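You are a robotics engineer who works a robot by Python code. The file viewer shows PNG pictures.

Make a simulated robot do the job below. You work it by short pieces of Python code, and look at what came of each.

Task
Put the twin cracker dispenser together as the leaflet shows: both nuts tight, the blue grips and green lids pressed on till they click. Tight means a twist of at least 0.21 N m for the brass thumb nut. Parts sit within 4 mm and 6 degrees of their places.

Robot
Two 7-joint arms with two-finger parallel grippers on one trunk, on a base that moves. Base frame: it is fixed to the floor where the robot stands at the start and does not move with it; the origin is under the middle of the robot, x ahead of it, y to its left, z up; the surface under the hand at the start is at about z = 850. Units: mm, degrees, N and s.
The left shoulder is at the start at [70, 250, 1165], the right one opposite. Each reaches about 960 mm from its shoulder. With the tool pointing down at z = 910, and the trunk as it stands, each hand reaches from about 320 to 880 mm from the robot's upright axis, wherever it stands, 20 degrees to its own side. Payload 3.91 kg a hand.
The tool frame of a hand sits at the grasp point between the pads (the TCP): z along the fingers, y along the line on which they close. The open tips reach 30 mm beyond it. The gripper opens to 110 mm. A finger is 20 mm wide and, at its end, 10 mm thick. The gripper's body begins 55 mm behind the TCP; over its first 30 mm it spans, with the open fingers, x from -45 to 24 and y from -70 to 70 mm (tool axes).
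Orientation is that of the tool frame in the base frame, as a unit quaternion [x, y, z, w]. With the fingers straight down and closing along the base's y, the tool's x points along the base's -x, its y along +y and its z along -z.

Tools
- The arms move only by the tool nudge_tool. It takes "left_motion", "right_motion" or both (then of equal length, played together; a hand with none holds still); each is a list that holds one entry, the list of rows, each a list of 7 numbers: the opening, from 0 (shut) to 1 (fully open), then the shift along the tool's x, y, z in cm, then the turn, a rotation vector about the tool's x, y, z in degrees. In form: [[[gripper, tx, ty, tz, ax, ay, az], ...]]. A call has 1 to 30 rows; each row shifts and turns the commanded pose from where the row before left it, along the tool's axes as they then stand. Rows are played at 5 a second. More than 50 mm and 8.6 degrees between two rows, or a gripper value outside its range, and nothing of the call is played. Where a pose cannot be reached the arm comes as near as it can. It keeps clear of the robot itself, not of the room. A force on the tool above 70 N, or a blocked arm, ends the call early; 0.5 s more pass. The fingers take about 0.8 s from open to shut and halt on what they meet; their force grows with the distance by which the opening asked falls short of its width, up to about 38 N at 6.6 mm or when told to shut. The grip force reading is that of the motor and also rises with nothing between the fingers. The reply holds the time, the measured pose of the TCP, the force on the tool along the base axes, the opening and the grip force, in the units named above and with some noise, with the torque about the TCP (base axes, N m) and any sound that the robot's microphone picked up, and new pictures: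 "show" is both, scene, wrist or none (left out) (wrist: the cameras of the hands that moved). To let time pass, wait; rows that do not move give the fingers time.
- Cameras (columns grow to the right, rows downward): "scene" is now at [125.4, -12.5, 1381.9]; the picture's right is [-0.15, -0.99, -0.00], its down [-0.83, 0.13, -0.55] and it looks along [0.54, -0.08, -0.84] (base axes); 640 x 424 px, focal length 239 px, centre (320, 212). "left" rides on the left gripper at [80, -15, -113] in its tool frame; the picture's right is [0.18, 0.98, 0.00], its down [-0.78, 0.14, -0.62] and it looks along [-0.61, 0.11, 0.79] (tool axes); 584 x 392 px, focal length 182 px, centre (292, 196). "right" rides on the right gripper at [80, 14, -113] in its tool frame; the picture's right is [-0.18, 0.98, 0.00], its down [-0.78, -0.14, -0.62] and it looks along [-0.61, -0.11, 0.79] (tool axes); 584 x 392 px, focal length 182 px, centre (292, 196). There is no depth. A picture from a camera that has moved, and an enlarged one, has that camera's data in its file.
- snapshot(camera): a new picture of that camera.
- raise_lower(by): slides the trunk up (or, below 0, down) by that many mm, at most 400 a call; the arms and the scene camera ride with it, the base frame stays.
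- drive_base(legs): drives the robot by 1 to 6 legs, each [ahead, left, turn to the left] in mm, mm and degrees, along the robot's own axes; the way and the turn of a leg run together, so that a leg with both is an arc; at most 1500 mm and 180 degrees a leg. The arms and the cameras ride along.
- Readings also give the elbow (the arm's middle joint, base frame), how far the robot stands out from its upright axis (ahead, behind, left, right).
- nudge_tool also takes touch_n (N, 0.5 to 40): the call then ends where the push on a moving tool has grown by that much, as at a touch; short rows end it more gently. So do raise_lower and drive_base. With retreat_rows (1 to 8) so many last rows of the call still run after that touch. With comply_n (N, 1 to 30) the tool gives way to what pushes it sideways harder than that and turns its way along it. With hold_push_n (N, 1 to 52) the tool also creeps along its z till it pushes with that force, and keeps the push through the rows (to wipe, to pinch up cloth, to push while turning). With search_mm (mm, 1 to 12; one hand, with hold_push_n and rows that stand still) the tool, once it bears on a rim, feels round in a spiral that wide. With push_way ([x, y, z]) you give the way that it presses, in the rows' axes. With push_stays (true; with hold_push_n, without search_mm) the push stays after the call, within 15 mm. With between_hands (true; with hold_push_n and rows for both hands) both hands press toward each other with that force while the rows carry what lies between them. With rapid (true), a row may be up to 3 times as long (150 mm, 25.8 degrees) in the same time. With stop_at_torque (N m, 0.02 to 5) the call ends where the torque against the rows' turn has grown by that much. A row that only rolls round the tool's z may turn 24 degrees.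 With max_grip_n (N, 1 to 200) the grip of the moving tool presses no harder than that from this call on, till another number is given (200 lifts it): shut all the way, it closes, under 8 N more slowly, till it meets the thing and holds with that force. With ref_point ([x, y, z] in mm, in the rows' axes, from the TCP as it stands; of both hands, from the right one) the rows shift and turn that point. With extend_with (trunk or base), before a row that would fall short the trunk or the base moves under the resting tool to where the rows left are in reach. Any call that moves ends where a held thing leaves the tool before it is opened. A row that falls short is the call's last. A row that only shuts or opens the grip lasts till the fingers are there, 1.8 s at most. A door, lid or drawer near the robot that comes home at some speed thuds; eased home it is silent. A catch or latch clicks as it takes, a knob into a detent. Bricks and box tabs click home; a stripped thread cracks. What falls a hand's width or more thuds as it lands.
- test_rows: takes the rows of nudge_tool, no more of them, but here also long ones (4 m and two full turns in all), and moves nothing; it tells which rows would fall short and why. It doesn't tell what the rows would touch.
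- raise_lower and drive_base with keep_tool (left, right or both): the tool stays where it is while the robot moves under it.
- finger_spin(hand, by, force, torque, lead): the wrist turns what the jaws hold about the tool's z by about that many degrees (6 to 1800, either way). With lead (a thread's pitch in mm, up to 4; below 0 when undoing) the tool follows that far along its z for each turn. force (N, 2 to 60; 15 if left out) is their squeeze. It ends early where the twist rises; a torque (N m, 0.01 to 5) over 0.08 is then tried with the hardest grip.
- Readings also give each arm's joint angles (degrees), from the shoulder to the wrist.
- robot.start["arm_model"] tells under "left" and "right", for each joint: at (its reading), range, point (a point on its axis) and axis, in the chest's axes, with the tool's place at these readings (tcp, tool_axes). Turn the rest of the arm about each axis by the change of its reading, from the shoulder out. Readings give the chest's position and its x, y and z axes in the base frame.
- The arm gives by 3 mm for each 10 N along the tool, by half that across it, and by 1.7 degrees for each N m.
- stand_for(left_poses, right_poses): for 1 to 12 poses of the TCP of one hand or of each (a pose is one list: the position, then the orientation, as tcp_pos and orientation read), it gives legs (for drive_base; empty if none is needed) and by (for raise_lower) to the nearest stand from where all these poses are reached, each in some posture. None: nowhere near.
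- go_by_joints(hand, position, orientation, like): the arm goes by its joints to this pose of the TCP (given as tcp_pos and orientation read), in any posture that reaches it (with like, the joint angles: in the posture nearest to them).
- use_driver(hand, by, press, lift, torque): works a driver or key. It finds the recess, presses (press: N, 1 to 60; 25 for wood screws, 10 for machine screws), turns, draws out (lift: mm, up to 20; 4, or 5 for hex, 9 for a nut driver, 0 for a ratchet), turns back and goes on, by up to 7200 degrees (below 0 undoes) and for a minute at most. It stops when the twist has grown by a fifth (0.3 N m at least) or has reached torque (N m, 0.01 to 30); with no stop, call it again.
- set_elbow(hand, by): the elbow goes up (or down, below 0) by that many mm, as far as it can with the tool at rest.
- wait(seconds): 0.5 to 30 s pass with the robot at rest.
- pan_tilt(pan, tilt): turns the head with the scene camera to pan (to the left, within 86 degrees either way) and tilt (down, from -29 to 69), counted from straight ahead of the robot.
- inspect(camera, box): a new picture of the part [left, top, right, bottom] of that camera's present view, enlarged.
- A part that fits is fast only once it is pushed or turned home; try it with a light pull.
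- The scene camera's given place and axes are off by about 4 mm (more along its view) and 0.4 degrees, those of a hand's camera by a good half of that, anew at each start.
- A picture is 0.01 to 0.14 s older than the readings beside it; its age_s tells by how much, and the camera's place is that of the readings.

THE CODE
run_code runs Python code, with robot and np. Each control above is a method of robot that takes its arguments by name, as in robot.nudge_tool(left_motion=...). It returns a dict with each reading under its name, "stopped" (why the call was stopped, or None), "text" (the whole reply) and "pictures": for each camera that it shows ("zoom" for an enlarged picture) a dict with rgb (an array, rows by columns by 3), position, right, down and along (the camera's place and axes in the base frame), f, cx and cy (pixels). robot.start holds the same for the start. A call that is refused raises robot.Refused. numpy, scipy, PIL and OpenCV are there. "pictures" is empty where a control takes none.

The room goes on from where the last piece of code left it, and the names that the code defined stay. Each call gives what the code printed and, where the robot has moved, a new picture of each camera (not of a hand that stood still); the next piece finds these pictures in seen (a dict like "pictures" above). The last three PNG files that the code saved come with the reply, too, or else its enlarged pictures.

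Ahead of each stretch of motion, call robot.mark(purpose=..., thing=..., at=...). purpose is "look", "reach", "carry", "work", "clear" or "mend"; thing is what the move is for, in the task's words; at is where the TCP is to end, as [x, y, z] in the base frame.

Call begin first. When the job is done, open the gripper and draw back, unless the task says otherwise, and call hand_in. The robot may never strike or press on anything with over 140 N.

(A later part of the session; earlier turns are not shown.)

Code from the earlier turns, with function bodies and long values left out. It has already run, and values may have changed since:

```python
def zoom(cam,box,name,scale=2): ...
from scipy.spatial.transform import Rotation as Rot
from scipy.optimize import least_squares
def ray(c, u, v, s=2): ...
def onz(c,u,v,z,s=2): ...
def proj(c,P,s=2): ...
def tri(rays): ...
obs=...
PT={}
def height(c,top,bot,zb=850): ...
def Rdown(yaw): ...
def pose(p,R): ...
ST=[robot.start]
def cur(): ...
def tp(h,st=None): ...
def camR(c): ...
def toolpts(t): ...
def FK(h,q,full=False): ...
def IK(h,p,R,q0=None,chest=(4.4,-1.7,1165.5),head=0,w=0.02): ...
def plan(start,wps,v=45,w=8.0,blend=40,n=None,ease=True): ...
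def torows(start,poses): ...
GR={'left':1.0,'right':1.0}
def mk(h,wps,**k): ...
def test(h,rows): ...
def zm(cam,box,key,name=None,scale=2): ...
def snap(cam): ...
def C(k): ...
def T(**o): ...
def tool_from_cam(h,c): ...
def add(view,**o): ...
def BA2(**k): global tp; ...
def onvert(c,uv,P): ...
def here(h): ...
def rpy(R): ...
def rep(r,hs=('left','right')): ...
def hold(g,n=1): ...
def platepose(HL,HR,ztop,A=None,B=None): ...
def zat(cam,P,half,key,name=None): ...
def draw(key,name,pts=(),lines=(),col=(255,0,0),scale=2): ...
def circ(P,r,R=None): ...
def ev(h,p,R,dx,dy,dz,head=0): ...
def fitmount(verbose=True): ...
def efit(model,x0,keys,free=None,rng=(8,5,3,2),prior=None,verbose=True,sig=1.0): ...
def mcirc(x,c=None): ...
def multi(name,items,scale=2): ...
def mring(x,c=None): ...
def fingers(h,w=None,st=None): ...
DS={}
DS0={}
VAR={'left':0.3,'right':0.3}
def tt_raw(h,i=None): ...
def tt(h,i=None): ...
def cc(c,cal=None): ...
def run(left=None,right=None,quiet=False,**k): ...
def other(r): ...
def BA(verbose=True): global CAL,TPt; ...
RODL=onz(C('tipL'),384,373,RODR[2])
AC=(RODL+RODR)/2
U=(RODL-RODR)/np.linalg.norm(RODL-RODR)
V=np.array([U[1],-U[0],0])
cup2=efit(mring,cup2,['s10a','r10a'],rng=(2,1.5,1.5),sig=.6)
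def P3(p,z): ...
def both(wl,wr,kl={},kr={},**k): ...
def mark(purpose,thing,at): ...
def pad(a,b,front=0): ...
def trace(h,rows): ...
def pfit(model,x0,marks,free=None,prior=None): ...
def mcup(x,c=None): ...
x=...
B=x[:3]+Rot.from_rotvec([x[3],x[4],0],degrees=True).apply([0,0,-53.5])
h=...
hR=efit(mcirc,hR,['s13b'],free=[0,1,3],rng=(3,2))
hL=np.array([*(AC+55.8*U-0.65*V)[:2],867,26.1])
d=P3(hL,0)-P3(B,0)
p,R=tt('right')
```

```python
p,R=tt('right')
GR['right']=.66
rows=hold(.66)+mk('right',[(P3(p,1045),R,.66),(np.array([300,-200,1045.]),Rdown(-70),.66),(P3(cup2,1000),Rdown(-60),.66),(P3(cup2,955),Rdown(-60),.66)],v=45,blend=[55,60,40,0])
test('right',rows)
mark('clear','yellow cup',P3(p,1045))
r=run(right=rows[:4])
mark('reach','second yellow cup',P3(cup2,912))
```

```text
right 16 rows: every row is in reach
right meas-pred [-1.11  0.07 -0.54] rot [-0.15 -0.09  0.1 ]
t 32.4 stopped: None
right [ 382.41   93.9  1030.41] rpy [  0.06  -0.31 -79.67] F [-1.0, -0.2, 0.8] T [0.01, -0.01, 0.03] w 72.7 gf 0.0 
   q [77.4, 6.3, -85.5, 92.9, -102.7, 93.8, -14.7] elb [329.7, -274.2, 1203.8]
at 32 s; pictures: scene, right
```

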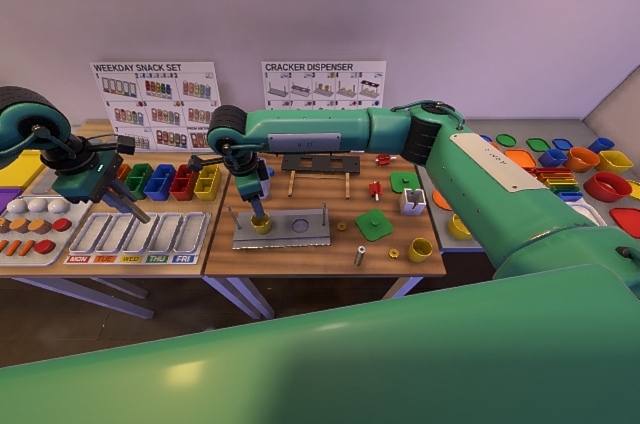

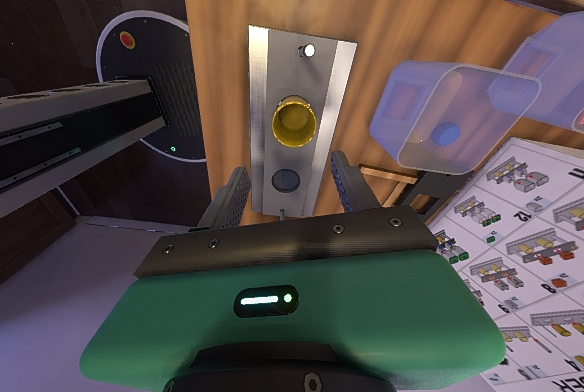

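```python
zm('right',[235,15,375,225],'r15')
xr=efit(mcirc,[*RODL,3],['r15'],free=[0,1,3],rng=(4,3,2)); print(xr[:3]-RODL); obs['rodL']['r15']=tuple(proj(C('r15'),xr[:3])); obs['rodL']['r13b']=(665,314)
xc=efit(mring,[*hL[:2],914.5,26.88,25.12],['r15'],free=[0,1],rng=(4,3,2),sig=.7); print(xc[:2]-hL[:2])
rows=mk('right',[(np.array([360,20,1045.]),Rdown(-78),.66),(np.array([300,-200,1040.]),Rdown(-70),.66),(P3(cup2,1000),Rdown(-60),.66),(P3(cup2,955),Rdown(-60),.66)],v=45,blend=[30,60,35,0])
r=run(right=rows)
zm('right',[200,0,400,200],'r16')
x=efit(mring,cup2,['r16'],free=[0,1],rng=(6,4,3,2),sig=.7); print('cup2 by hand cam',x[:3]-cup2[:3], 'rel',x[:2]-tt('right')[0][:2])
multi('a.png',[('r16',mring(x)),('r15',mring(xc)),('r15',mcirc(xr))])
```

```text
[397.23 175.37 984.58   3.01] med 0.04
[0.67 0.15 0.  ]
[388.18 104.28 914.5   26.88  25.12] med 0.31
[0.93 0.68]
right meas-pred [ 3.88  0.64 -0.54] rot [-0.21 -0.04 -0.3 ]
t 36.0 stopped: None
right [ 233.89 -326.58  954.53] rpy [ -0.07  -0.2  -60.3 ] F [0.0, 0.7, 0.0] T [-0.01, 0.03, 0.02] w 72.7 gf 0.1 
   q [62.3, 75.8, -88.3, 134.9, -113.3, 77.4, -58.2] elb [47.2, -630.4, 1235.9]
[ 230.71 -327.36  904.09   26.78   25.17] med 0.25
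cup2 by hand cam [ 0.14 -0.23  0.  ] rel [-3.18 -0.78]
at 36 s; pictures: scene, right, a.png
```

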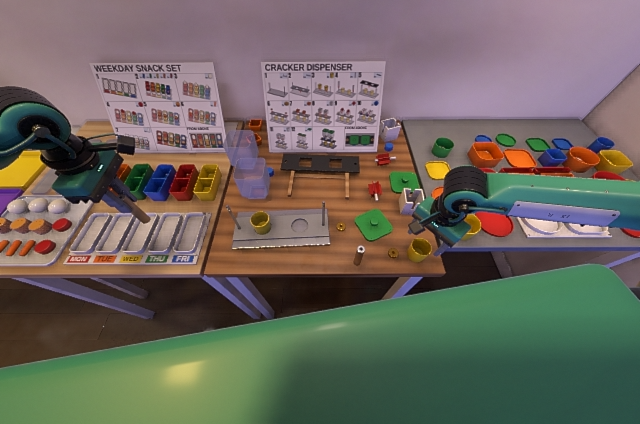

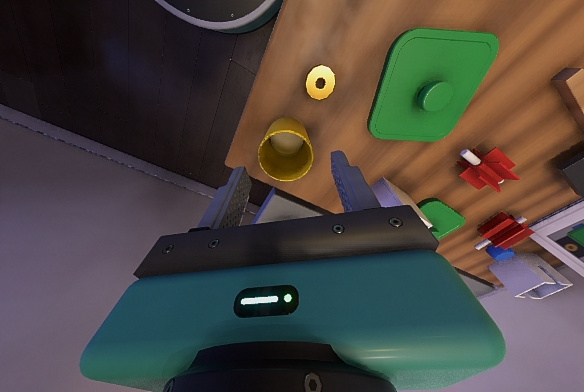

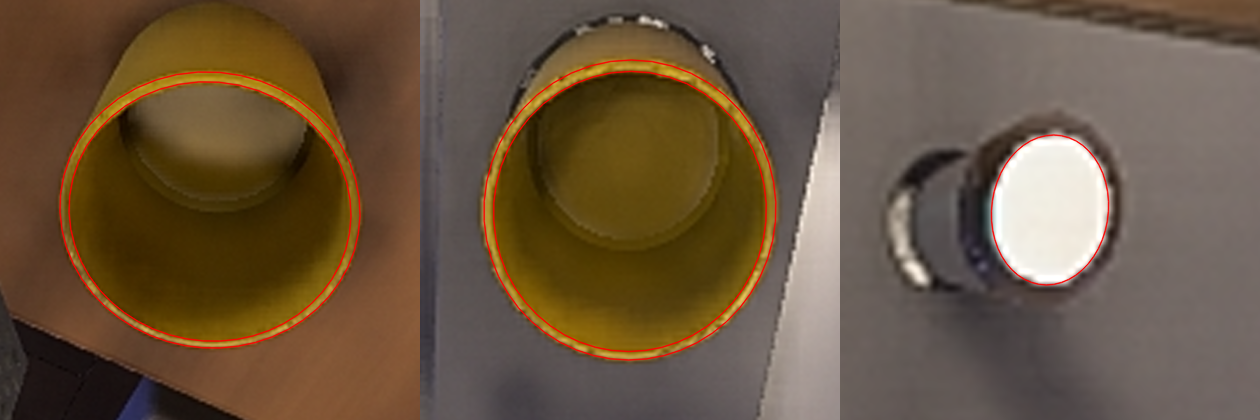

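```python
YC={'left':0.3,'right':0.5}
def torows(start,poses,yc=0):
    p,R=start[0],start[1]; rows=[]; Q=Rot.from_euler('z',-yc,degrees=True)
    for p2,R2,g in poses:
        rows.append([float(np.clip(g,0,1))]+[float(x) for x in R.inv().apply(Q.apply(p2-p))/10]+[float(x) for x in (R.inv()*R2).as_rotvec(degrees=True)])
        p,R=p2,R2
    return rows
def mk(h,wps,**k):
    s=here(h); return torows(s,plan(s,wps,**k),YC[h])
def trace(h,rows):
    p,R=tt(h); o=[]; Q=Rot.from_euler('z',YC[h],degrees=True)
    for w in rows: p=p+Q.apply(R.apply(np.array(w[1:4])*10)); R=R*Rot.from_rotvec(w[4:],degrees=True); o.append(p)
    return np.array(o)
LOG=[]
def run(left=None,right=None,**k):
    a={}; pred={}
    for h,rows in (('left',left),('right',right)):
        p,R=tt(h); dist=0; p0=p
        if rows is not None:
            a[h+'_motion']=[rows]; p=trace(h,rows)[-1]
            for w in rows: R=R*Rot.from_rotvec(w[4:],degrees=True); dist+=np.linalg.norm(w[1:4])*10+2*np.linalg.norm(w[4:])
        pred[h]=(p,R,dist,p0)
    r=robot.nudge_tool(**a,**k); ST.append(r); i=len(ST)-1
    if left is not None: GR['left']=left[-1][0]
    if right is not None: GR['right']=right[-1][0]
    free=r['stopped'] is None and not any(x in k for x in ('comply_n','hold_push_n','ref_point','extend_with'))
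    for h in ('left','right'):
        m,R=tt(h); pp,Rp,dist,p0=pred[h]; F=np.linalg.norm(np.array(r[h+'_wrist_force'])-np.array(ST[-2][h+'_wrist_force']))
        if (free or h+'_motion' not in a) and np.linalg.norm(m-pp)<4:
            v=VAR[h]+(0.25+min(1.5,0.006*dist))**2+(0.25*max(0,F-1.5))**2; K=v/(v+0.3)
            e=pp+K*(m-pp); VAR[h]=(1-K)*v; DS[(i,h)]=DS0[(i,h)]=DS[(i,h)]+e-m
        else: VAR[h]=0.3
        if h+'_motion' in a:
            print(h,'meas-pred',m-pp,'rot',(R*Rp.inv()).as_rotvec(degrees=True))
            if free: LOG.append((h,p0,pp,m))
    rep(r,[h for h in ('left','right') if h+'_motion' in a]); return r
r=run(right=mk('right',[(P3(x,912),Rdown(-60),.66)],v=18)+hold(.66)+hold(0))
p,R=tt('right'); zm('right',[220,110,360,225],'r17'); x=efit(mring,[*(p+R.apply([-1,0,0]))[:2],904.1,26.88,25.12],['r17'],free=[0,1],rng=(8,5,3,2),sig=.7); CUP=R.inv().apply(x[:3]-p); print(CUP)
multi('a.png',[('r17',mring(x))])
Rt=Rdown(-80); tg=P3(hR,874+53.5)-Rt.apply(CUP); print(tg)
rows=mk('right',[(P3(p,990)+[10,0,0],R,0),(np.array([320,-200,1070.]),Rdown(-70),0),(P3(tg,1070),Rt,0),(tg,Rt,0)],v=42,blend=[40,60,50,0]); test('right',rows); print(trace('right',rows).round(0))
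```

```text
right meas-pred [-2.22  0.44  0.57] rot [0.22 0.14 0.08]
t 38.5 stopped: None
right [ 229.28 -327.07  912.37] rpy [ -0.01   0.26 -59.92] F [0.6, 0.8, 2.0] T [0.03, 0.02, -0.02] w 52.8 gf 18.8 
   q [61.2, 74.5, -94.1, 132.5, -118.2, 72.3, -57.6] elb [48.0, -630.7, 1224.9]
[ 230.1  -328.24  904.1    26.88   25.12] med 0.51
[-1.46  0.13  8.26]
[373.44  -5.85 935.76]
right 15 rows: every row is in reach
[[ 232. -327.  933.]
 [ 239. -324.  973.]
 [ 254. -304. 1004.]
 [ 273. -274. 1023.]
 [ 292. -243. 1043.]
 [ 311. -211. 1059.]
 [ 326. -174. 1068.]
 [ 338. -135. 1070.]
 [ 349.  -96. 1070.]
 [ 360.  -56. 1070.]
 [ 370.  -19. 1059.]
 [ 373.   -6. 1022.]
 [ 373.   -6.  981.]
 [ 373.   -6.  950.]
 [ 373.   -6.  936.]]
at 39 s; pictures: scene, right, a.png
```

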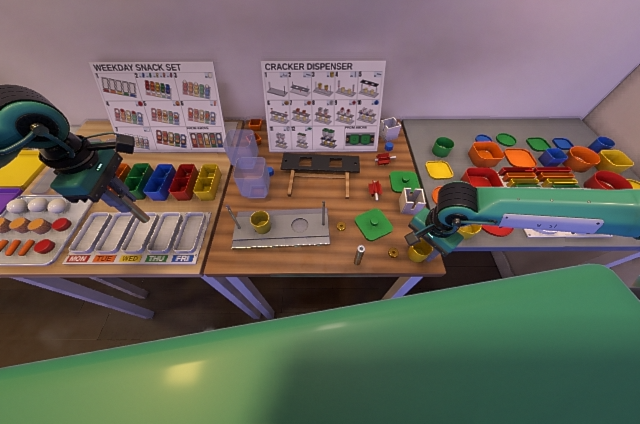

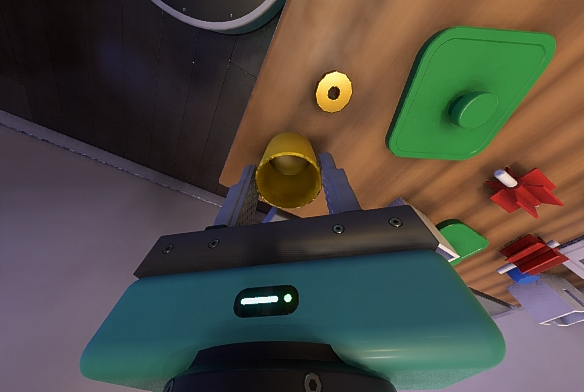

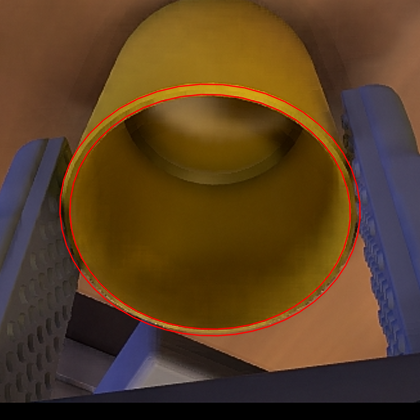

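```python
mark('carry','yellow cup into the right round hole',P3(hR,922))
r=run(right=rows)
p,R=tt('right'); zm('right',[215,20,395,230],'r18'); zat('scene',P3(hR,890),40,'s18')
xx=[*(p+R.apply(CUP)),0,0,23.6]
draw('r18','a.png',lines=mcup(xx)+[(circ(hR[:3],26.1),(0,255,0))]); multi('b.png',[('s18',mcup(xx)+[(circ(hR[:3],26.1),(0,255,0))])]); print(np.array(xx[:3])-hR[:3])
```

```text
right meas-pred [ 1.16 -0.41  1.35] rot [-0.01 -0.18  0.3 ]
t 42.7 stopped: None
right [374.5   -6.22 937.01] rpy [  0.17  -0.05 -79.7 ] F [-0.2, -1.3, -0.4] T [0.0, 0.01, 0.0] w 52.9 gf 18.1 
   q [70.5, 20.2, -90.7, 101.5, -109.9, 86.3, -18.4] elb [298.8, -371.0, 1155.1]
[ 1.1  -0.37 61.75]
at 43 s; pictures: scene, right, a.png, b.png
```

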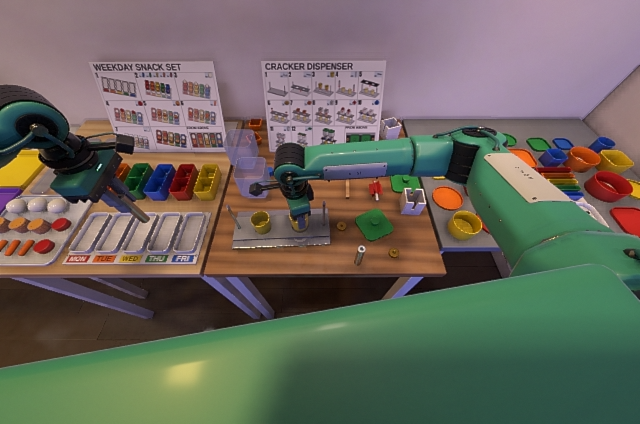

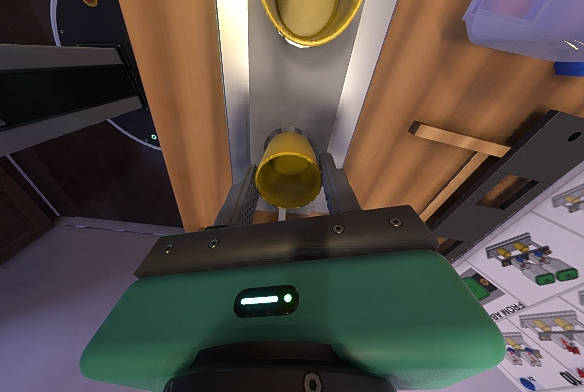

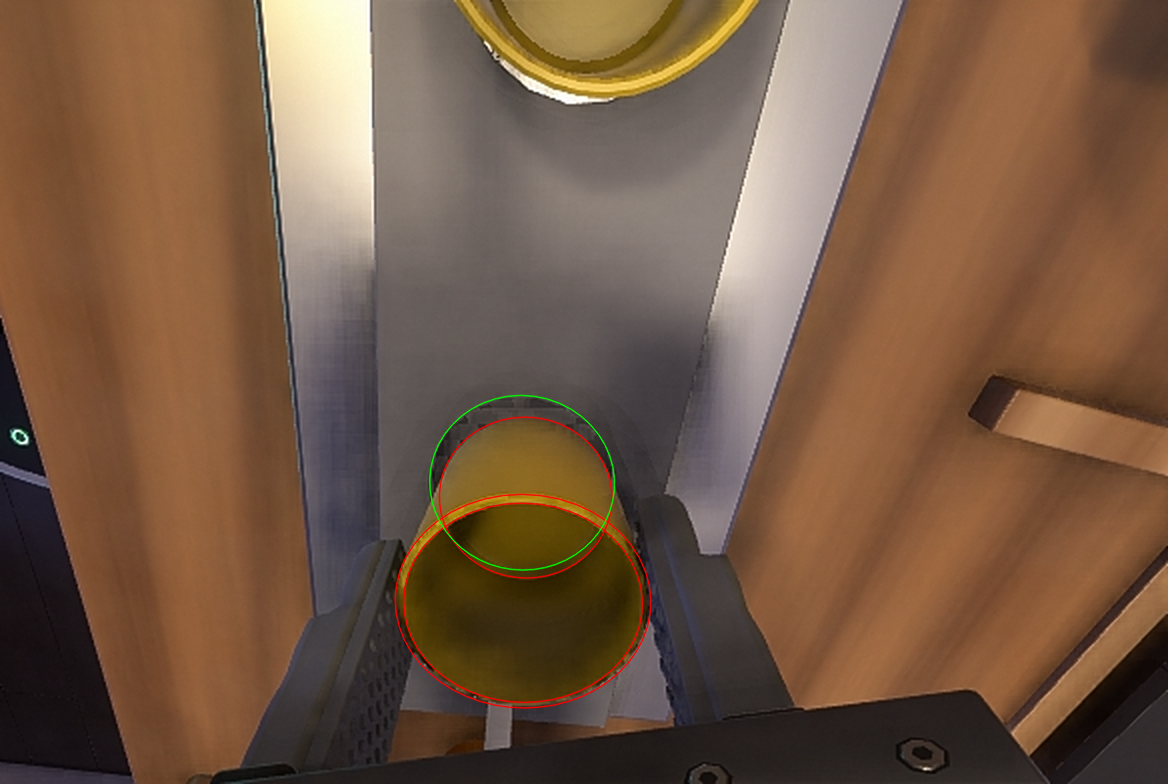

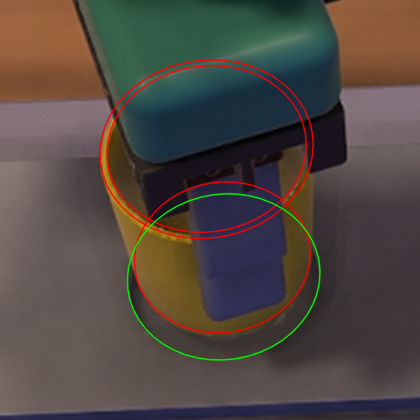

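```python
d=np.array([-1.1,0.4,0])
r=run(right=mk('right',[(p+d-[0,0,5],R,0),(p+d-[0,0,18],R,0)],v=4,blend=2,ease=False),touch_n=4)
p,R=tt('right')
if p[2]<924:
    GR['right']=.66
    sp2=PT['sp2']
    Rr=hold(.66)+mk('right',[(P3(p,1035),R,.66),(np.array([270,-110,1035.]),Rdown(-80),.45),(P3(sp2,1020),Rdown(-80),.36),(P3(sp2,990),Rdown(-80),.36)],v=42,blend=[45,40,15,0])
    L=mk('left',[(P3(RODL,1100),Rdown(83),0),(P3(RODL,984.6+6+89.3),Rdown(83),0)],v=35,blend=20)
    L=hold(0,3)+L; L,Rr=pad(L,Rr)
    print(robot.test_rows(left_motion=[L],right_motion=[Rr])['text']); print(np.hstack([trace('left',L),trace('right',Rr)]).round(0))
```

```text
right meas-pred [ 0.35 -0.43  6.51] rot [ 0.   -0.06 -0.14]
t 44.1 stopped: stopped in row 5 (right hand): the force on the tool changed by as much as was asked; the commanded pose now lies on the row's line, as far along as the tool got
right [373.75  -6.26 925.51] rpy [  0.23  -0.05 -79.84] F [1.1, -0.6, 0.8] T [-0.01, 0.04, 0.01] w 52.9 gf 17.1 
   q [69.6, 20.1, -91.4, 100.9, -110.8, 85.5, -18.6] elb [297.5, -367.4, 1153.2]
at 44 s; pictures: scene, right
```

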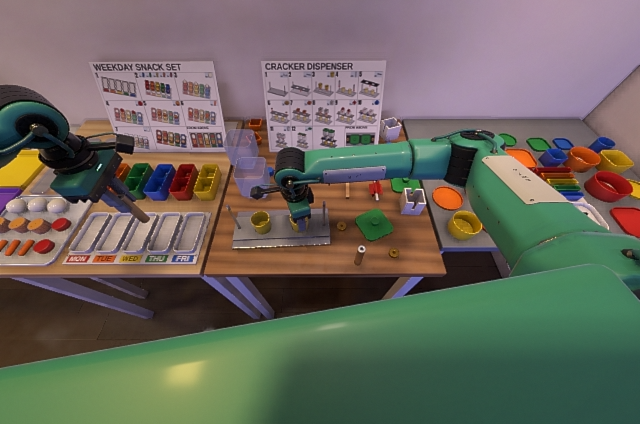

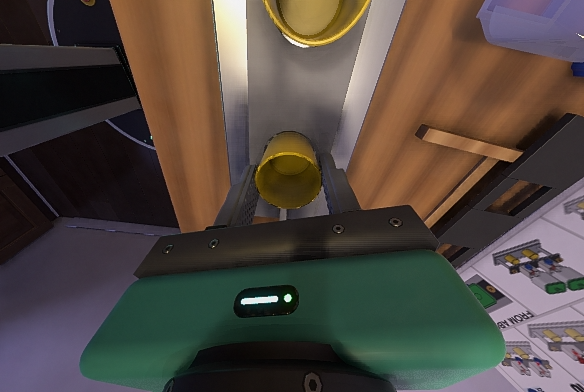

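```python
print(cur()['right_tcp_pos'],tt_raw('right')[0])
zm('right',[240,115,340,215],'r19','a.png'); zat('scene',P3(hR,880),22,'s19','b.png')
```

```text
[373.9, -6.2, 925.7] [373.6   -6.31 925.33]
at 44 s; pictures: a.png, b.png
```

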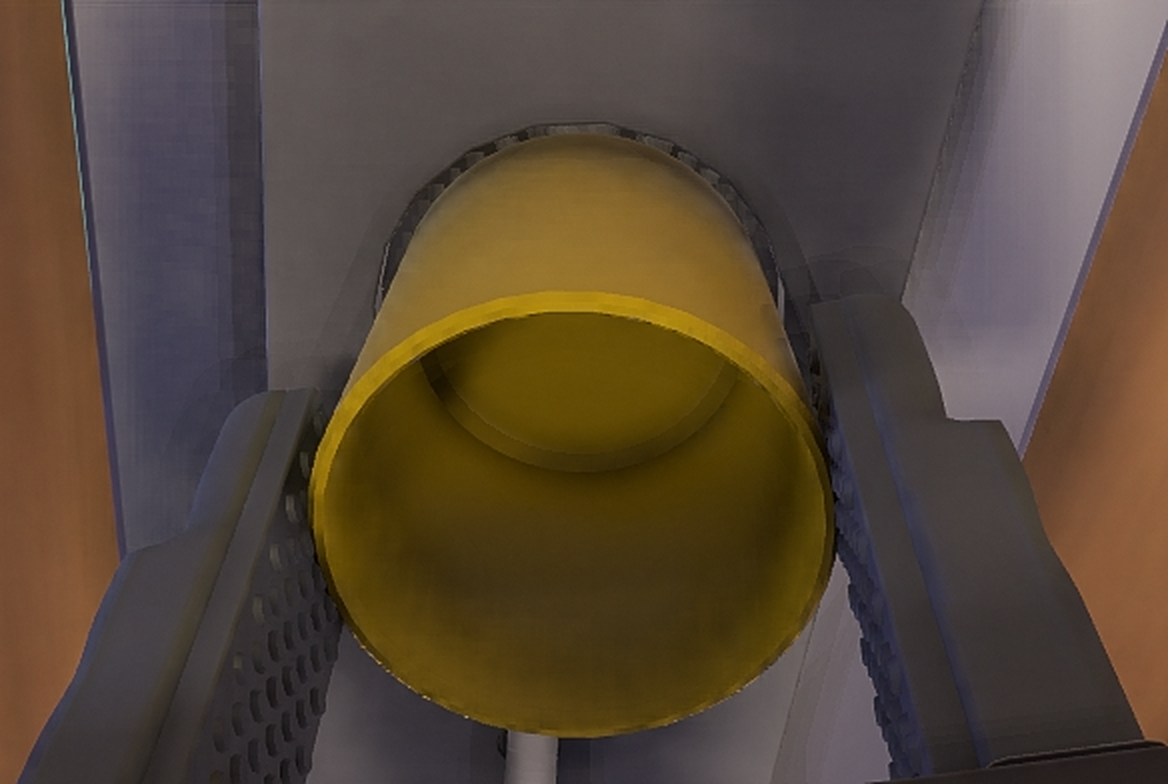

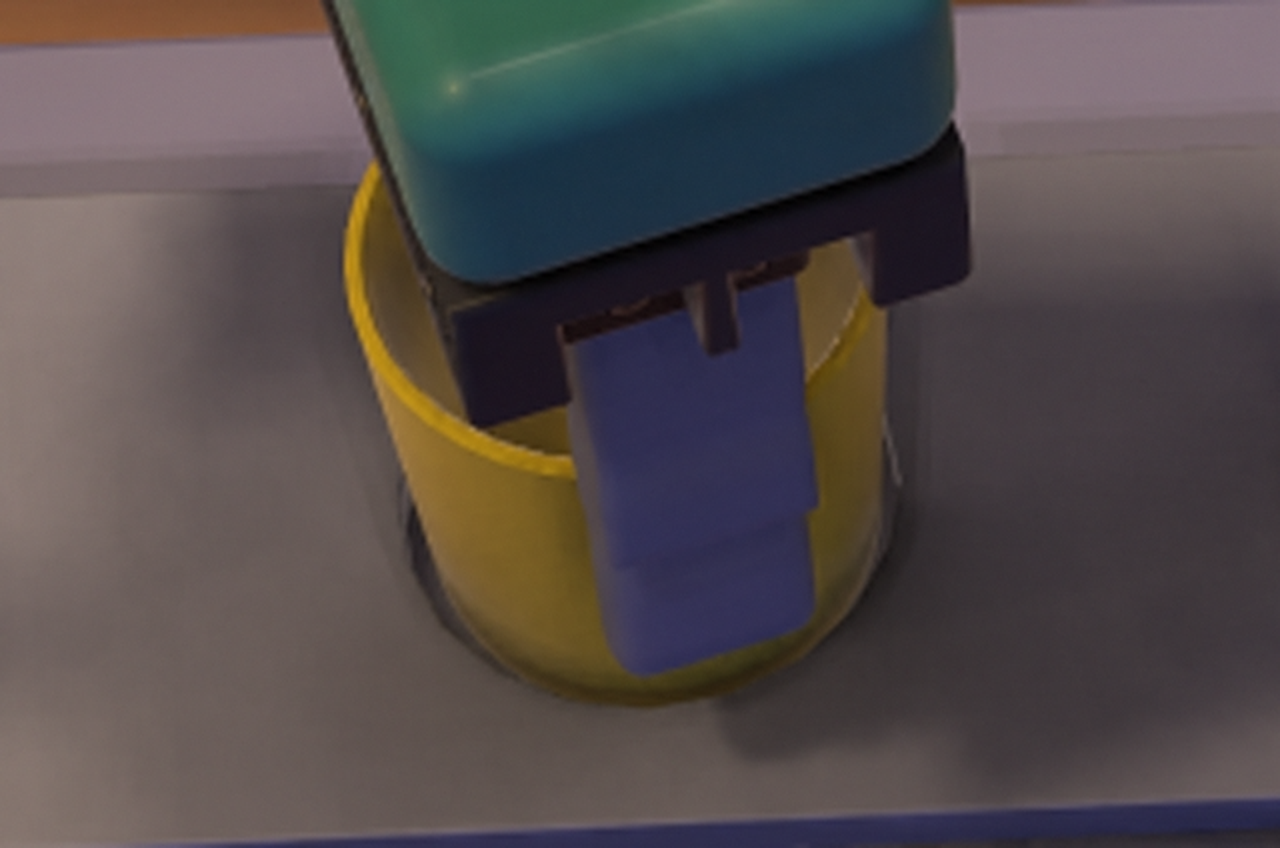

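```python
GR['right']=.66
sp2=PT['sp2']
Rr=hold(.66)+mk('right',[(P3(p,1035),R,.66),(np.array([270,-110,1035.]),Rdown(-80),.45),(P3(sp2,1020),Rdown(-80),.36),(P3(sp2,990),Rdown(-80),.36)],v=42,blend=[45,40,15,0])
L=mk('left',[(P3(RODL,1100),Rdown(83),0),(P3(RODL,984.6+6+89.3),Rdown(83),0)],v=35,blend=20)
L=hold(0,4)+L; L,Rr=pad(L,Rr)
t=robot.test_rows(left_motion=[L],right_motion=[Rr])['text']; print(t); print(np.hstack([trace('left',L),trace('right',Rr)]).round(0))
if t.startswith('every'):
    mark('carry','steel spacer onto the left rod',P3(RODL,957))
    r=run(left=L,right=Rr)
    zm('left',[240,110,340,215],'l20','a.png'); zat('scene',P3(RODL,1010),28,'s20','b.png'); zm('right',[240,110,340,215],'r20','c.png')
```

```text
every row is in reach
[[ 367.  358. 1100.  374.   -6.  926.]
 [ 367.  358. 1100.  374.   -6.  944.]
 [ 367.  358. 1100.  374.   -6.  982.]
 [ 367.  358. 1100.  369.  -11. 1018.]
 [ 369.  343. 1100.  346.  -34. 1035.]
 [ 374.  313. 1100.  320.  -60. 1035.]
 [ 379.  283. 1100.  293.  -87. 1035.]
 [ 384.  253. 1100.  268. -114. 1032.]
 [ 389.  223. 1100.  245. -142. 1024.]
 [ 394.  193. 1100.  236. -154. 1003.]
 [ 397.  175. 1091.  236. -154.  990.]
 [ 397.  175. 1080.  236. -154.  990.]]
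left meas-pred [-0.75 -0.53  0.28] rot [ 0.04 -0.08  0.24]
right meas-pred [-0.63  0.77  0.46] rot [-0.15  0.02  0.13]
t 47.8 stopped: None
left [ 395.89  174.75 1080.15] rpy [-0.08 -0.05 83.24] F [0.0, -0.2, -1.3] T [0.04, 0.0, -0.02] w 18.0 gf 18.4 
   q [85.6, 44.1, -86.9, 113.4, -93.1, 91.2, -27.6] elb [239.5, 514.9, 1266.0]
right [ 235.32 -153.2   990.42] rpy [ -0.05  -0.14 -79.87] F [-0.4, 0.1, -0.8] T [-0.01, -0.02, -0.01] w 39.5 gf 0.0 
   q [69.4, 45.6, -89.1, 136.2, -110.1, 91.0, -10.0] elb [214.9, -522.2, 1184.2]
at 48 s; pictures: scene, right, left, a.png, b.png, c.png
```

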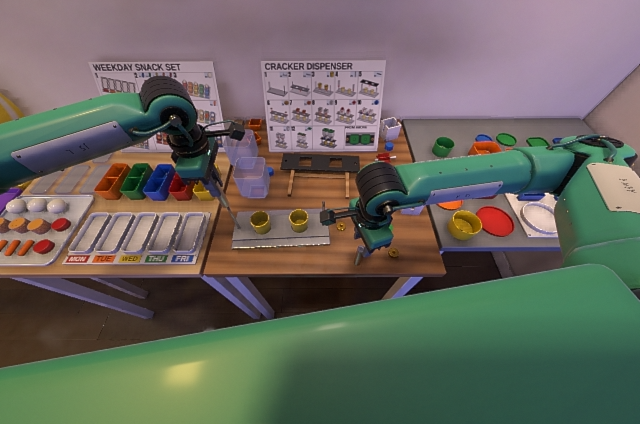

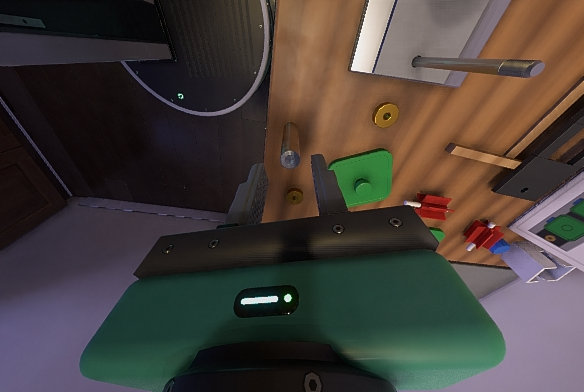

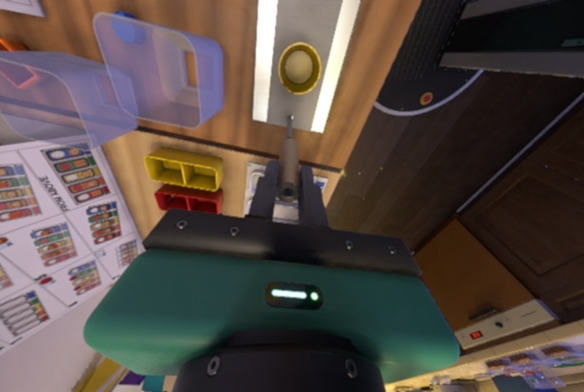

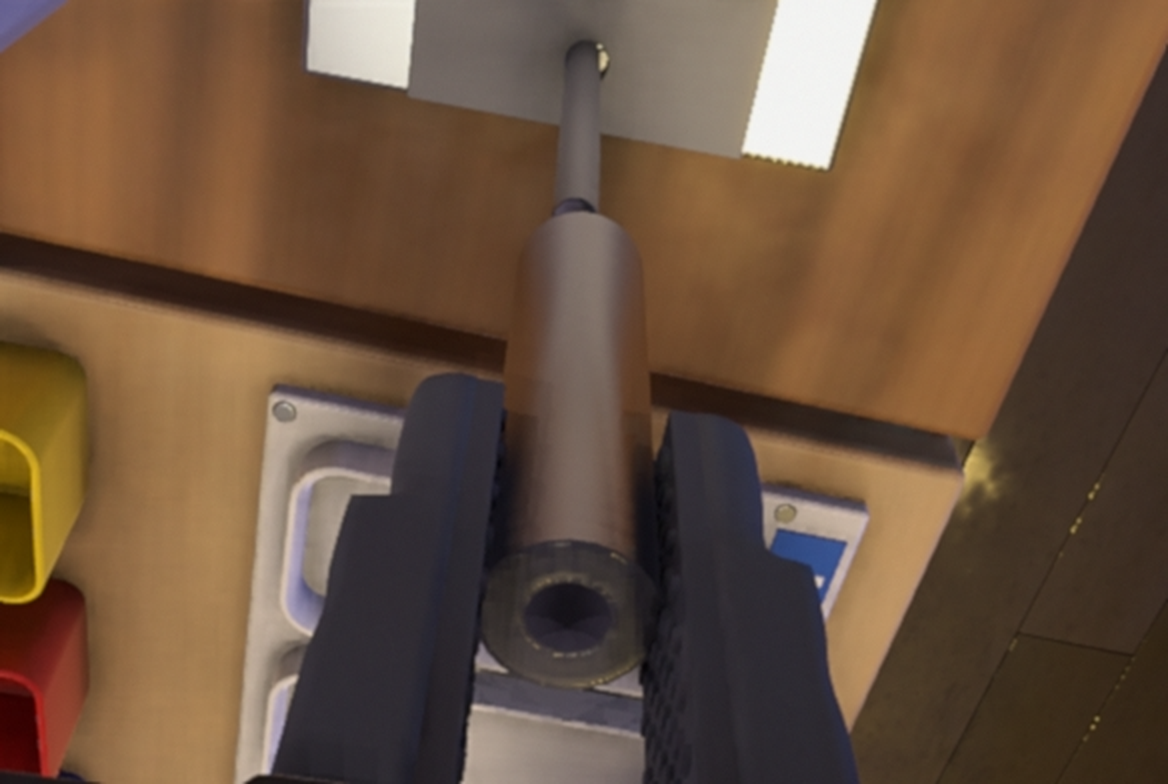

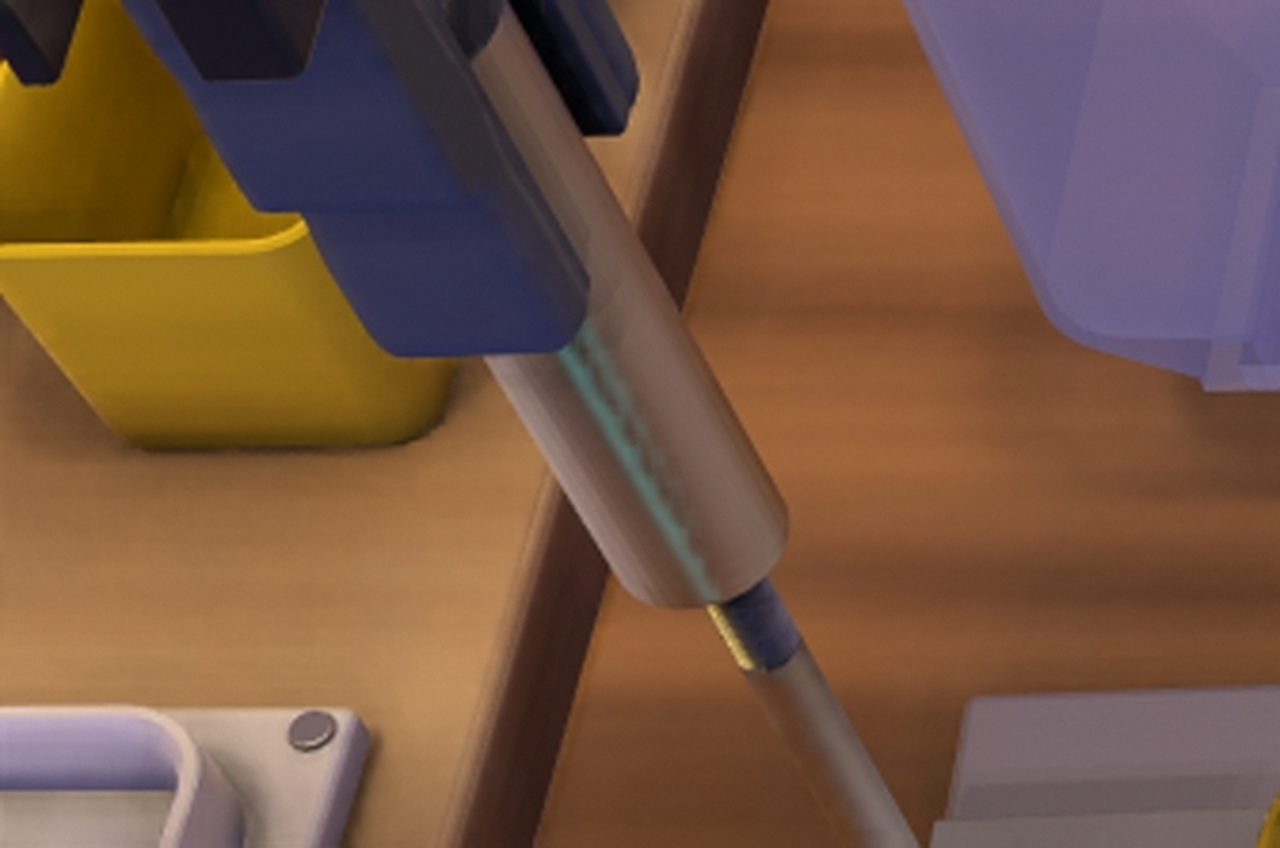

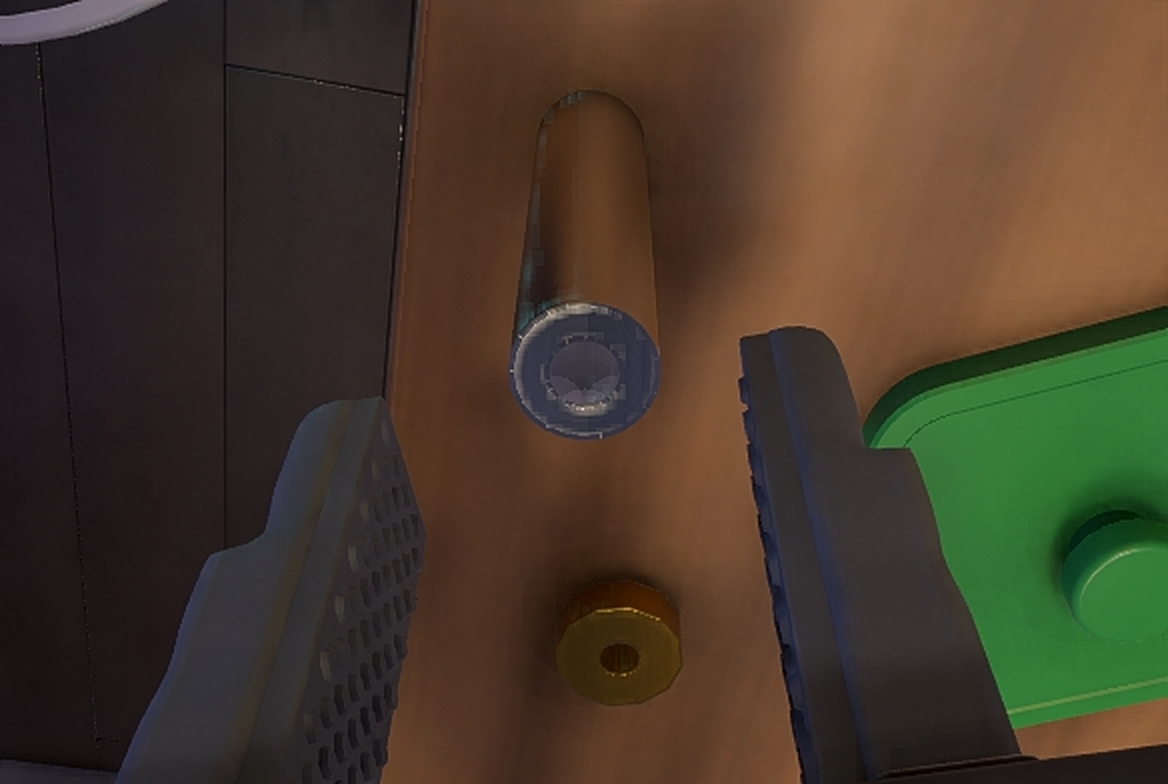

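```python
def cyl(A,B,r,c,n=30):
    A=np.array(A,float);B=np.array(B,float); a=(B-A)/np.linalg.norm(B-A); v=np.array(c['position'])-A; v-=a*(v@a); D=np.linalg.norm(v); v/=D; w=np.cross(a,v)
    s=r/D; t=np.linspace(0,1,n)[:,None]
    return [A+(B-A)*t+r*(s*v+sg*np.sqrt(1-s*s)*w) for sg in (1,-1)]
def arc(P,r,c,toward=True,half=80,R=None):
    v=np.array(c['position'])-np.array(P); a0=np.arctan2(v[1],v[0])+(0 if toward else np.pi); a=a0+np.radians(np.linspace(-half,half,31))
    return np.array(P)+np.stack([np.cos(a),np.sin(a),0*a],1)*r
def rodfit(key,ROD,z0,z1):
    # lateral offset of the rod as this camera sees it
    c=C(key); v=np.array(c['position'])-ROD; w=np.array([-v[1],v[0],0]); w/=np.linalg.norm(w)
    x=efit(lambda x,c:cyl(P3(ROD,z0)+w*x[0],P3(ROD,z1)+w*x[0],x[1],c),[0,4],[key],rng=(8,5,3),verbose=False); return x,w
def spfit(key,Bt,Tp):
    c=C(key); v=np.array(c['position'])-Bt; w=np.array([-v[1],v[0],0]); w/=np.linalg.norm(w)
    x=efit(lambda x,c:cyl(Bt+w*x[0]+(Tp-Bt)*.03,Bt+w*x[0]+(Tp-Bt)*.3,x[1],c),[0,9],[key],rng=(10,6,3),verbose=False); return x,w
def spacer_off(h,keys,ROD,Lz=89.3):
    p,R=tt(h); Tp=p; Bt=p+R.apply([0,0,Lz]); A=[];b=[];items=[]
    for k in keys:
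        xr,w=rodfit(k,ROD,900,955); xs,w2=spfit(k,Bt,Tp); print(k,'rod',xr,'sp',xs,w)
        A.append(w[:2]); b.append((ROD+w*xr[0]-(Bt+w2*xs[0]))@w); c=C(k)
        items.append((k,cyl(P3(ROD,930)+w*xr[0],P3(ROD,960)+w*xr[0],xr[1],c)+cyl(Bt+w2*xs[0],Bt+w2*xs[0]+(Tp-Bt)*.3,xs[1],c)+[(arc(Bt+w2*xs[0],xs[1],c),(0,255,0))]))
    multi('a.png',items); d=np.linalg.solve(A,b); print('move by',d,'model',(ROD-Bt)[:2]); return np.array([*d,0])
zat('scene',P3(RODL,970),30,'s20')
d=spacer_off('left',['l20','s20'],RODL)
y=efit(mcirc,[*PT['sp2'],9],['r20'],free=[0,1,3],rng=(12,8,4,3)); print(y[:3]-PT['sp2'],y[:2]-tt('right')[0][:2])
```

```text
l20 rod [0.52 4.01] sp [-0.04  9.91] [1.   0.01 0.  ]
s20 rod [0.76 2.95] sp [-0.73  9.98] [ 0.42 -0.91  0.  ]
move by [ 1.11 -0.97] model [0.53 0.4 ]
[ 236.64 -154.77  939.71    9.63] med 0.26
[ 0.73 -0.86  0.  ] [ 1.31 -1.56]
at 48 s; pictures: a.png
```

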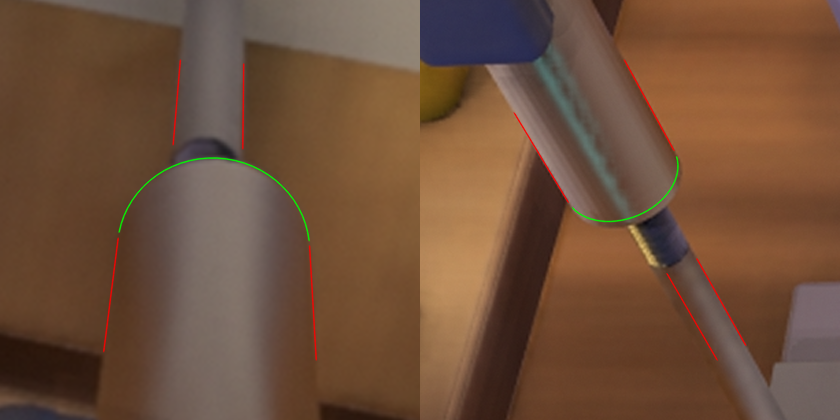

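```python
p,R=tt('left'); d=np.array([1.1,0.2,0])
r=run(left=mk('left',[(p+d-[0,0,3],Rdown(83.2),0),(p+d-[0,0,24],Rdown(83.2),0)],v=4.5,blend=1,ease=False),touch_n=4)
```

```text
left meas-pred [-0.55  1.08  0.56] rot [ 0.08 -0.08 -0.01]
t 49.6 stopped: None
left [ 396.64  175.65 1056.51] rpy [-0.07 -0.09 83.19] F [0.0, 0.1, 1.6] T [-0.01, -0.02, 0.0] w 18.0 gf 19.0 
   q [83.5, 44.0, -87.9, 112.8, -95.5, 89.5, -28.0] elb [240.9, 512.7, 1252.1]
at 50 s; pictures: scene, left
```

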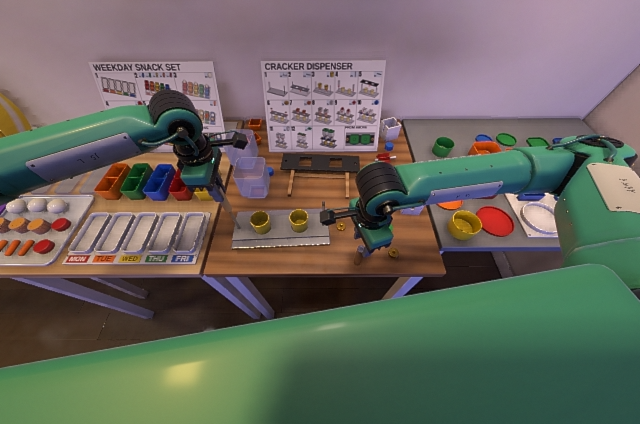

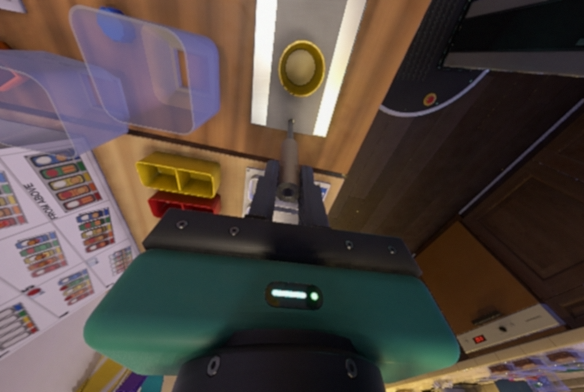

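```python
zm('left',[240,110,340,215],'l21','a.png'); zat('scene',P3(RODL,985),30,'s21','b.png')
```

```text
at 50 s; pictures: a.png, b.png
```

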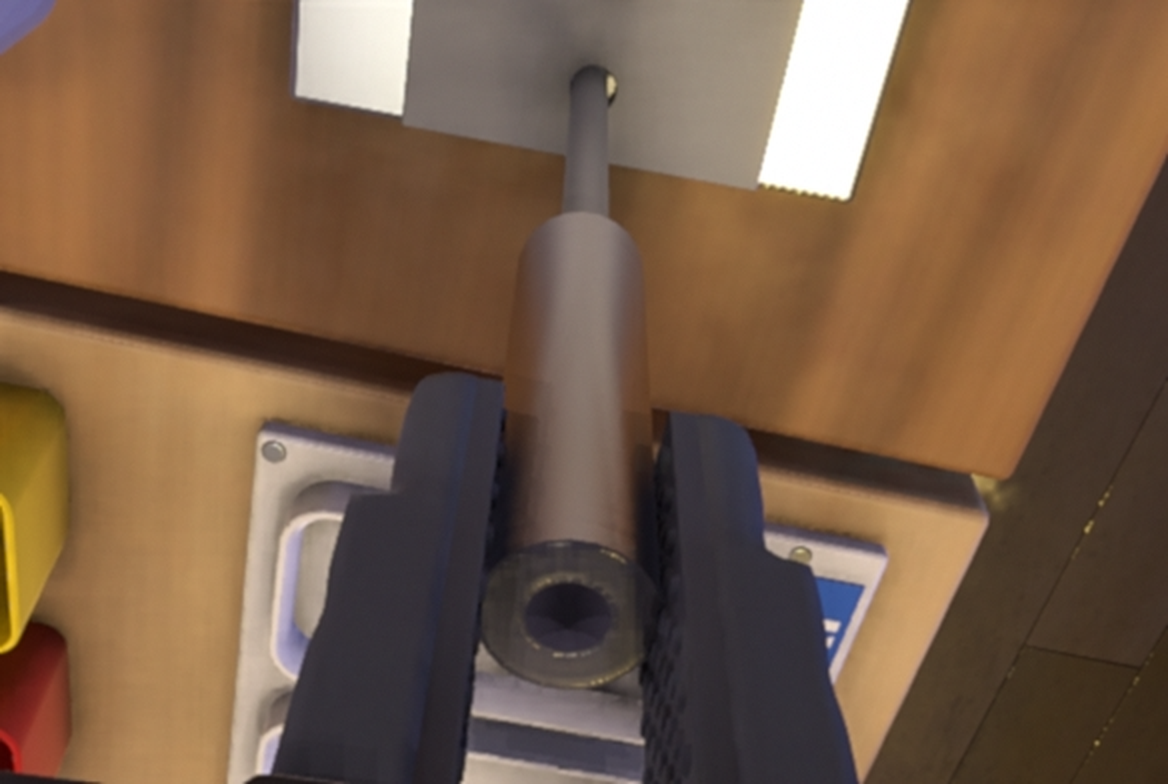

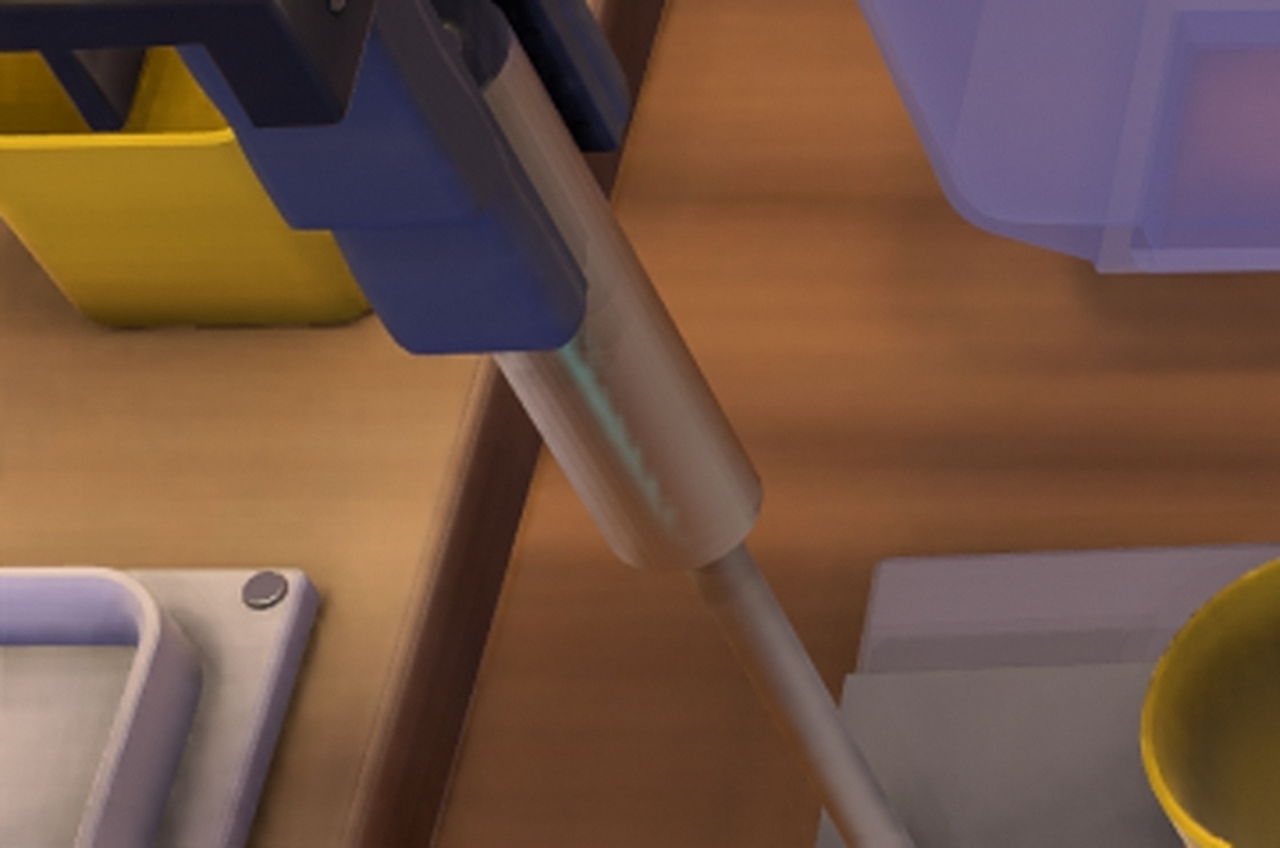

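```python
p,R=tt('left')
L=mk('left',[(P3(p,963),R,0)],v=20)
Rr=mk('right',[(P3(y,940),Rdown(-80),.36)],v=18)+hold(.36)+hold(0)
L,Rr=pad(L,Rr)
r=run(left=L,right=Rr)
p,R=tt('left')
r=run(left=mk('left',[(P3(p,952),R,0)],v=2.5,ease=False),touch_n=7)
zm('left',[240,110,340,215],'l23','a.png'); zm('right',[240,110,340,215],'r23','b.png')
```

```text
left meas-pred [-0.11 -0.8   0.02] rot [ 0.02 -0.07 -0.03]
right meas-pred [-1.1   0.04 -0.18] rot [ 0.47  0.4  -0.31]
t 51.4 stopped: None
left [396.55 175.02 963.02] rpy [-0.14 -0.12 83.15] F [-0.4, -3.1, 0.0] T [0.04, -0.02, 0.01] w 18.0 gf 18.5 
   q [76.2, 42.9, -93.0, 109.6, -104.1, 81.7, -28.8] elb [236.6, 509.8, 1211.9]
right [ 235.97 -154.74  939.89] rpy [ -0.31   0.53 -80.31] F [-0.5, 0.0, -0.3] T [0.02, 0.0, 0.01] w 24.8 gf 0.1 
   q [64.4, 45.9, -92.4, 133.0, -117.2, 86.9, -11.7] elb [203.9, -525.2, 1159.8]
left meas-pred [-0.6  -0.64  0.42] rot [-0.08  0.1  -0.03]
t 52.8 stopped: None
left [396.22 174.66 952.23] rpy [-0.05 -0.03 83.13] F [0.2, -2.1, 2.0] T [-0.02, 0.03, 0.03] w 18.0 gf 18.9 
   q [75.3, 42.7, -93.4, 109.0, -104.9, 81.0, -28.9] elb [236.6, 504.0, 1208.6]
at 53 s; pictures: scene, right, left, a.png, b.png
```

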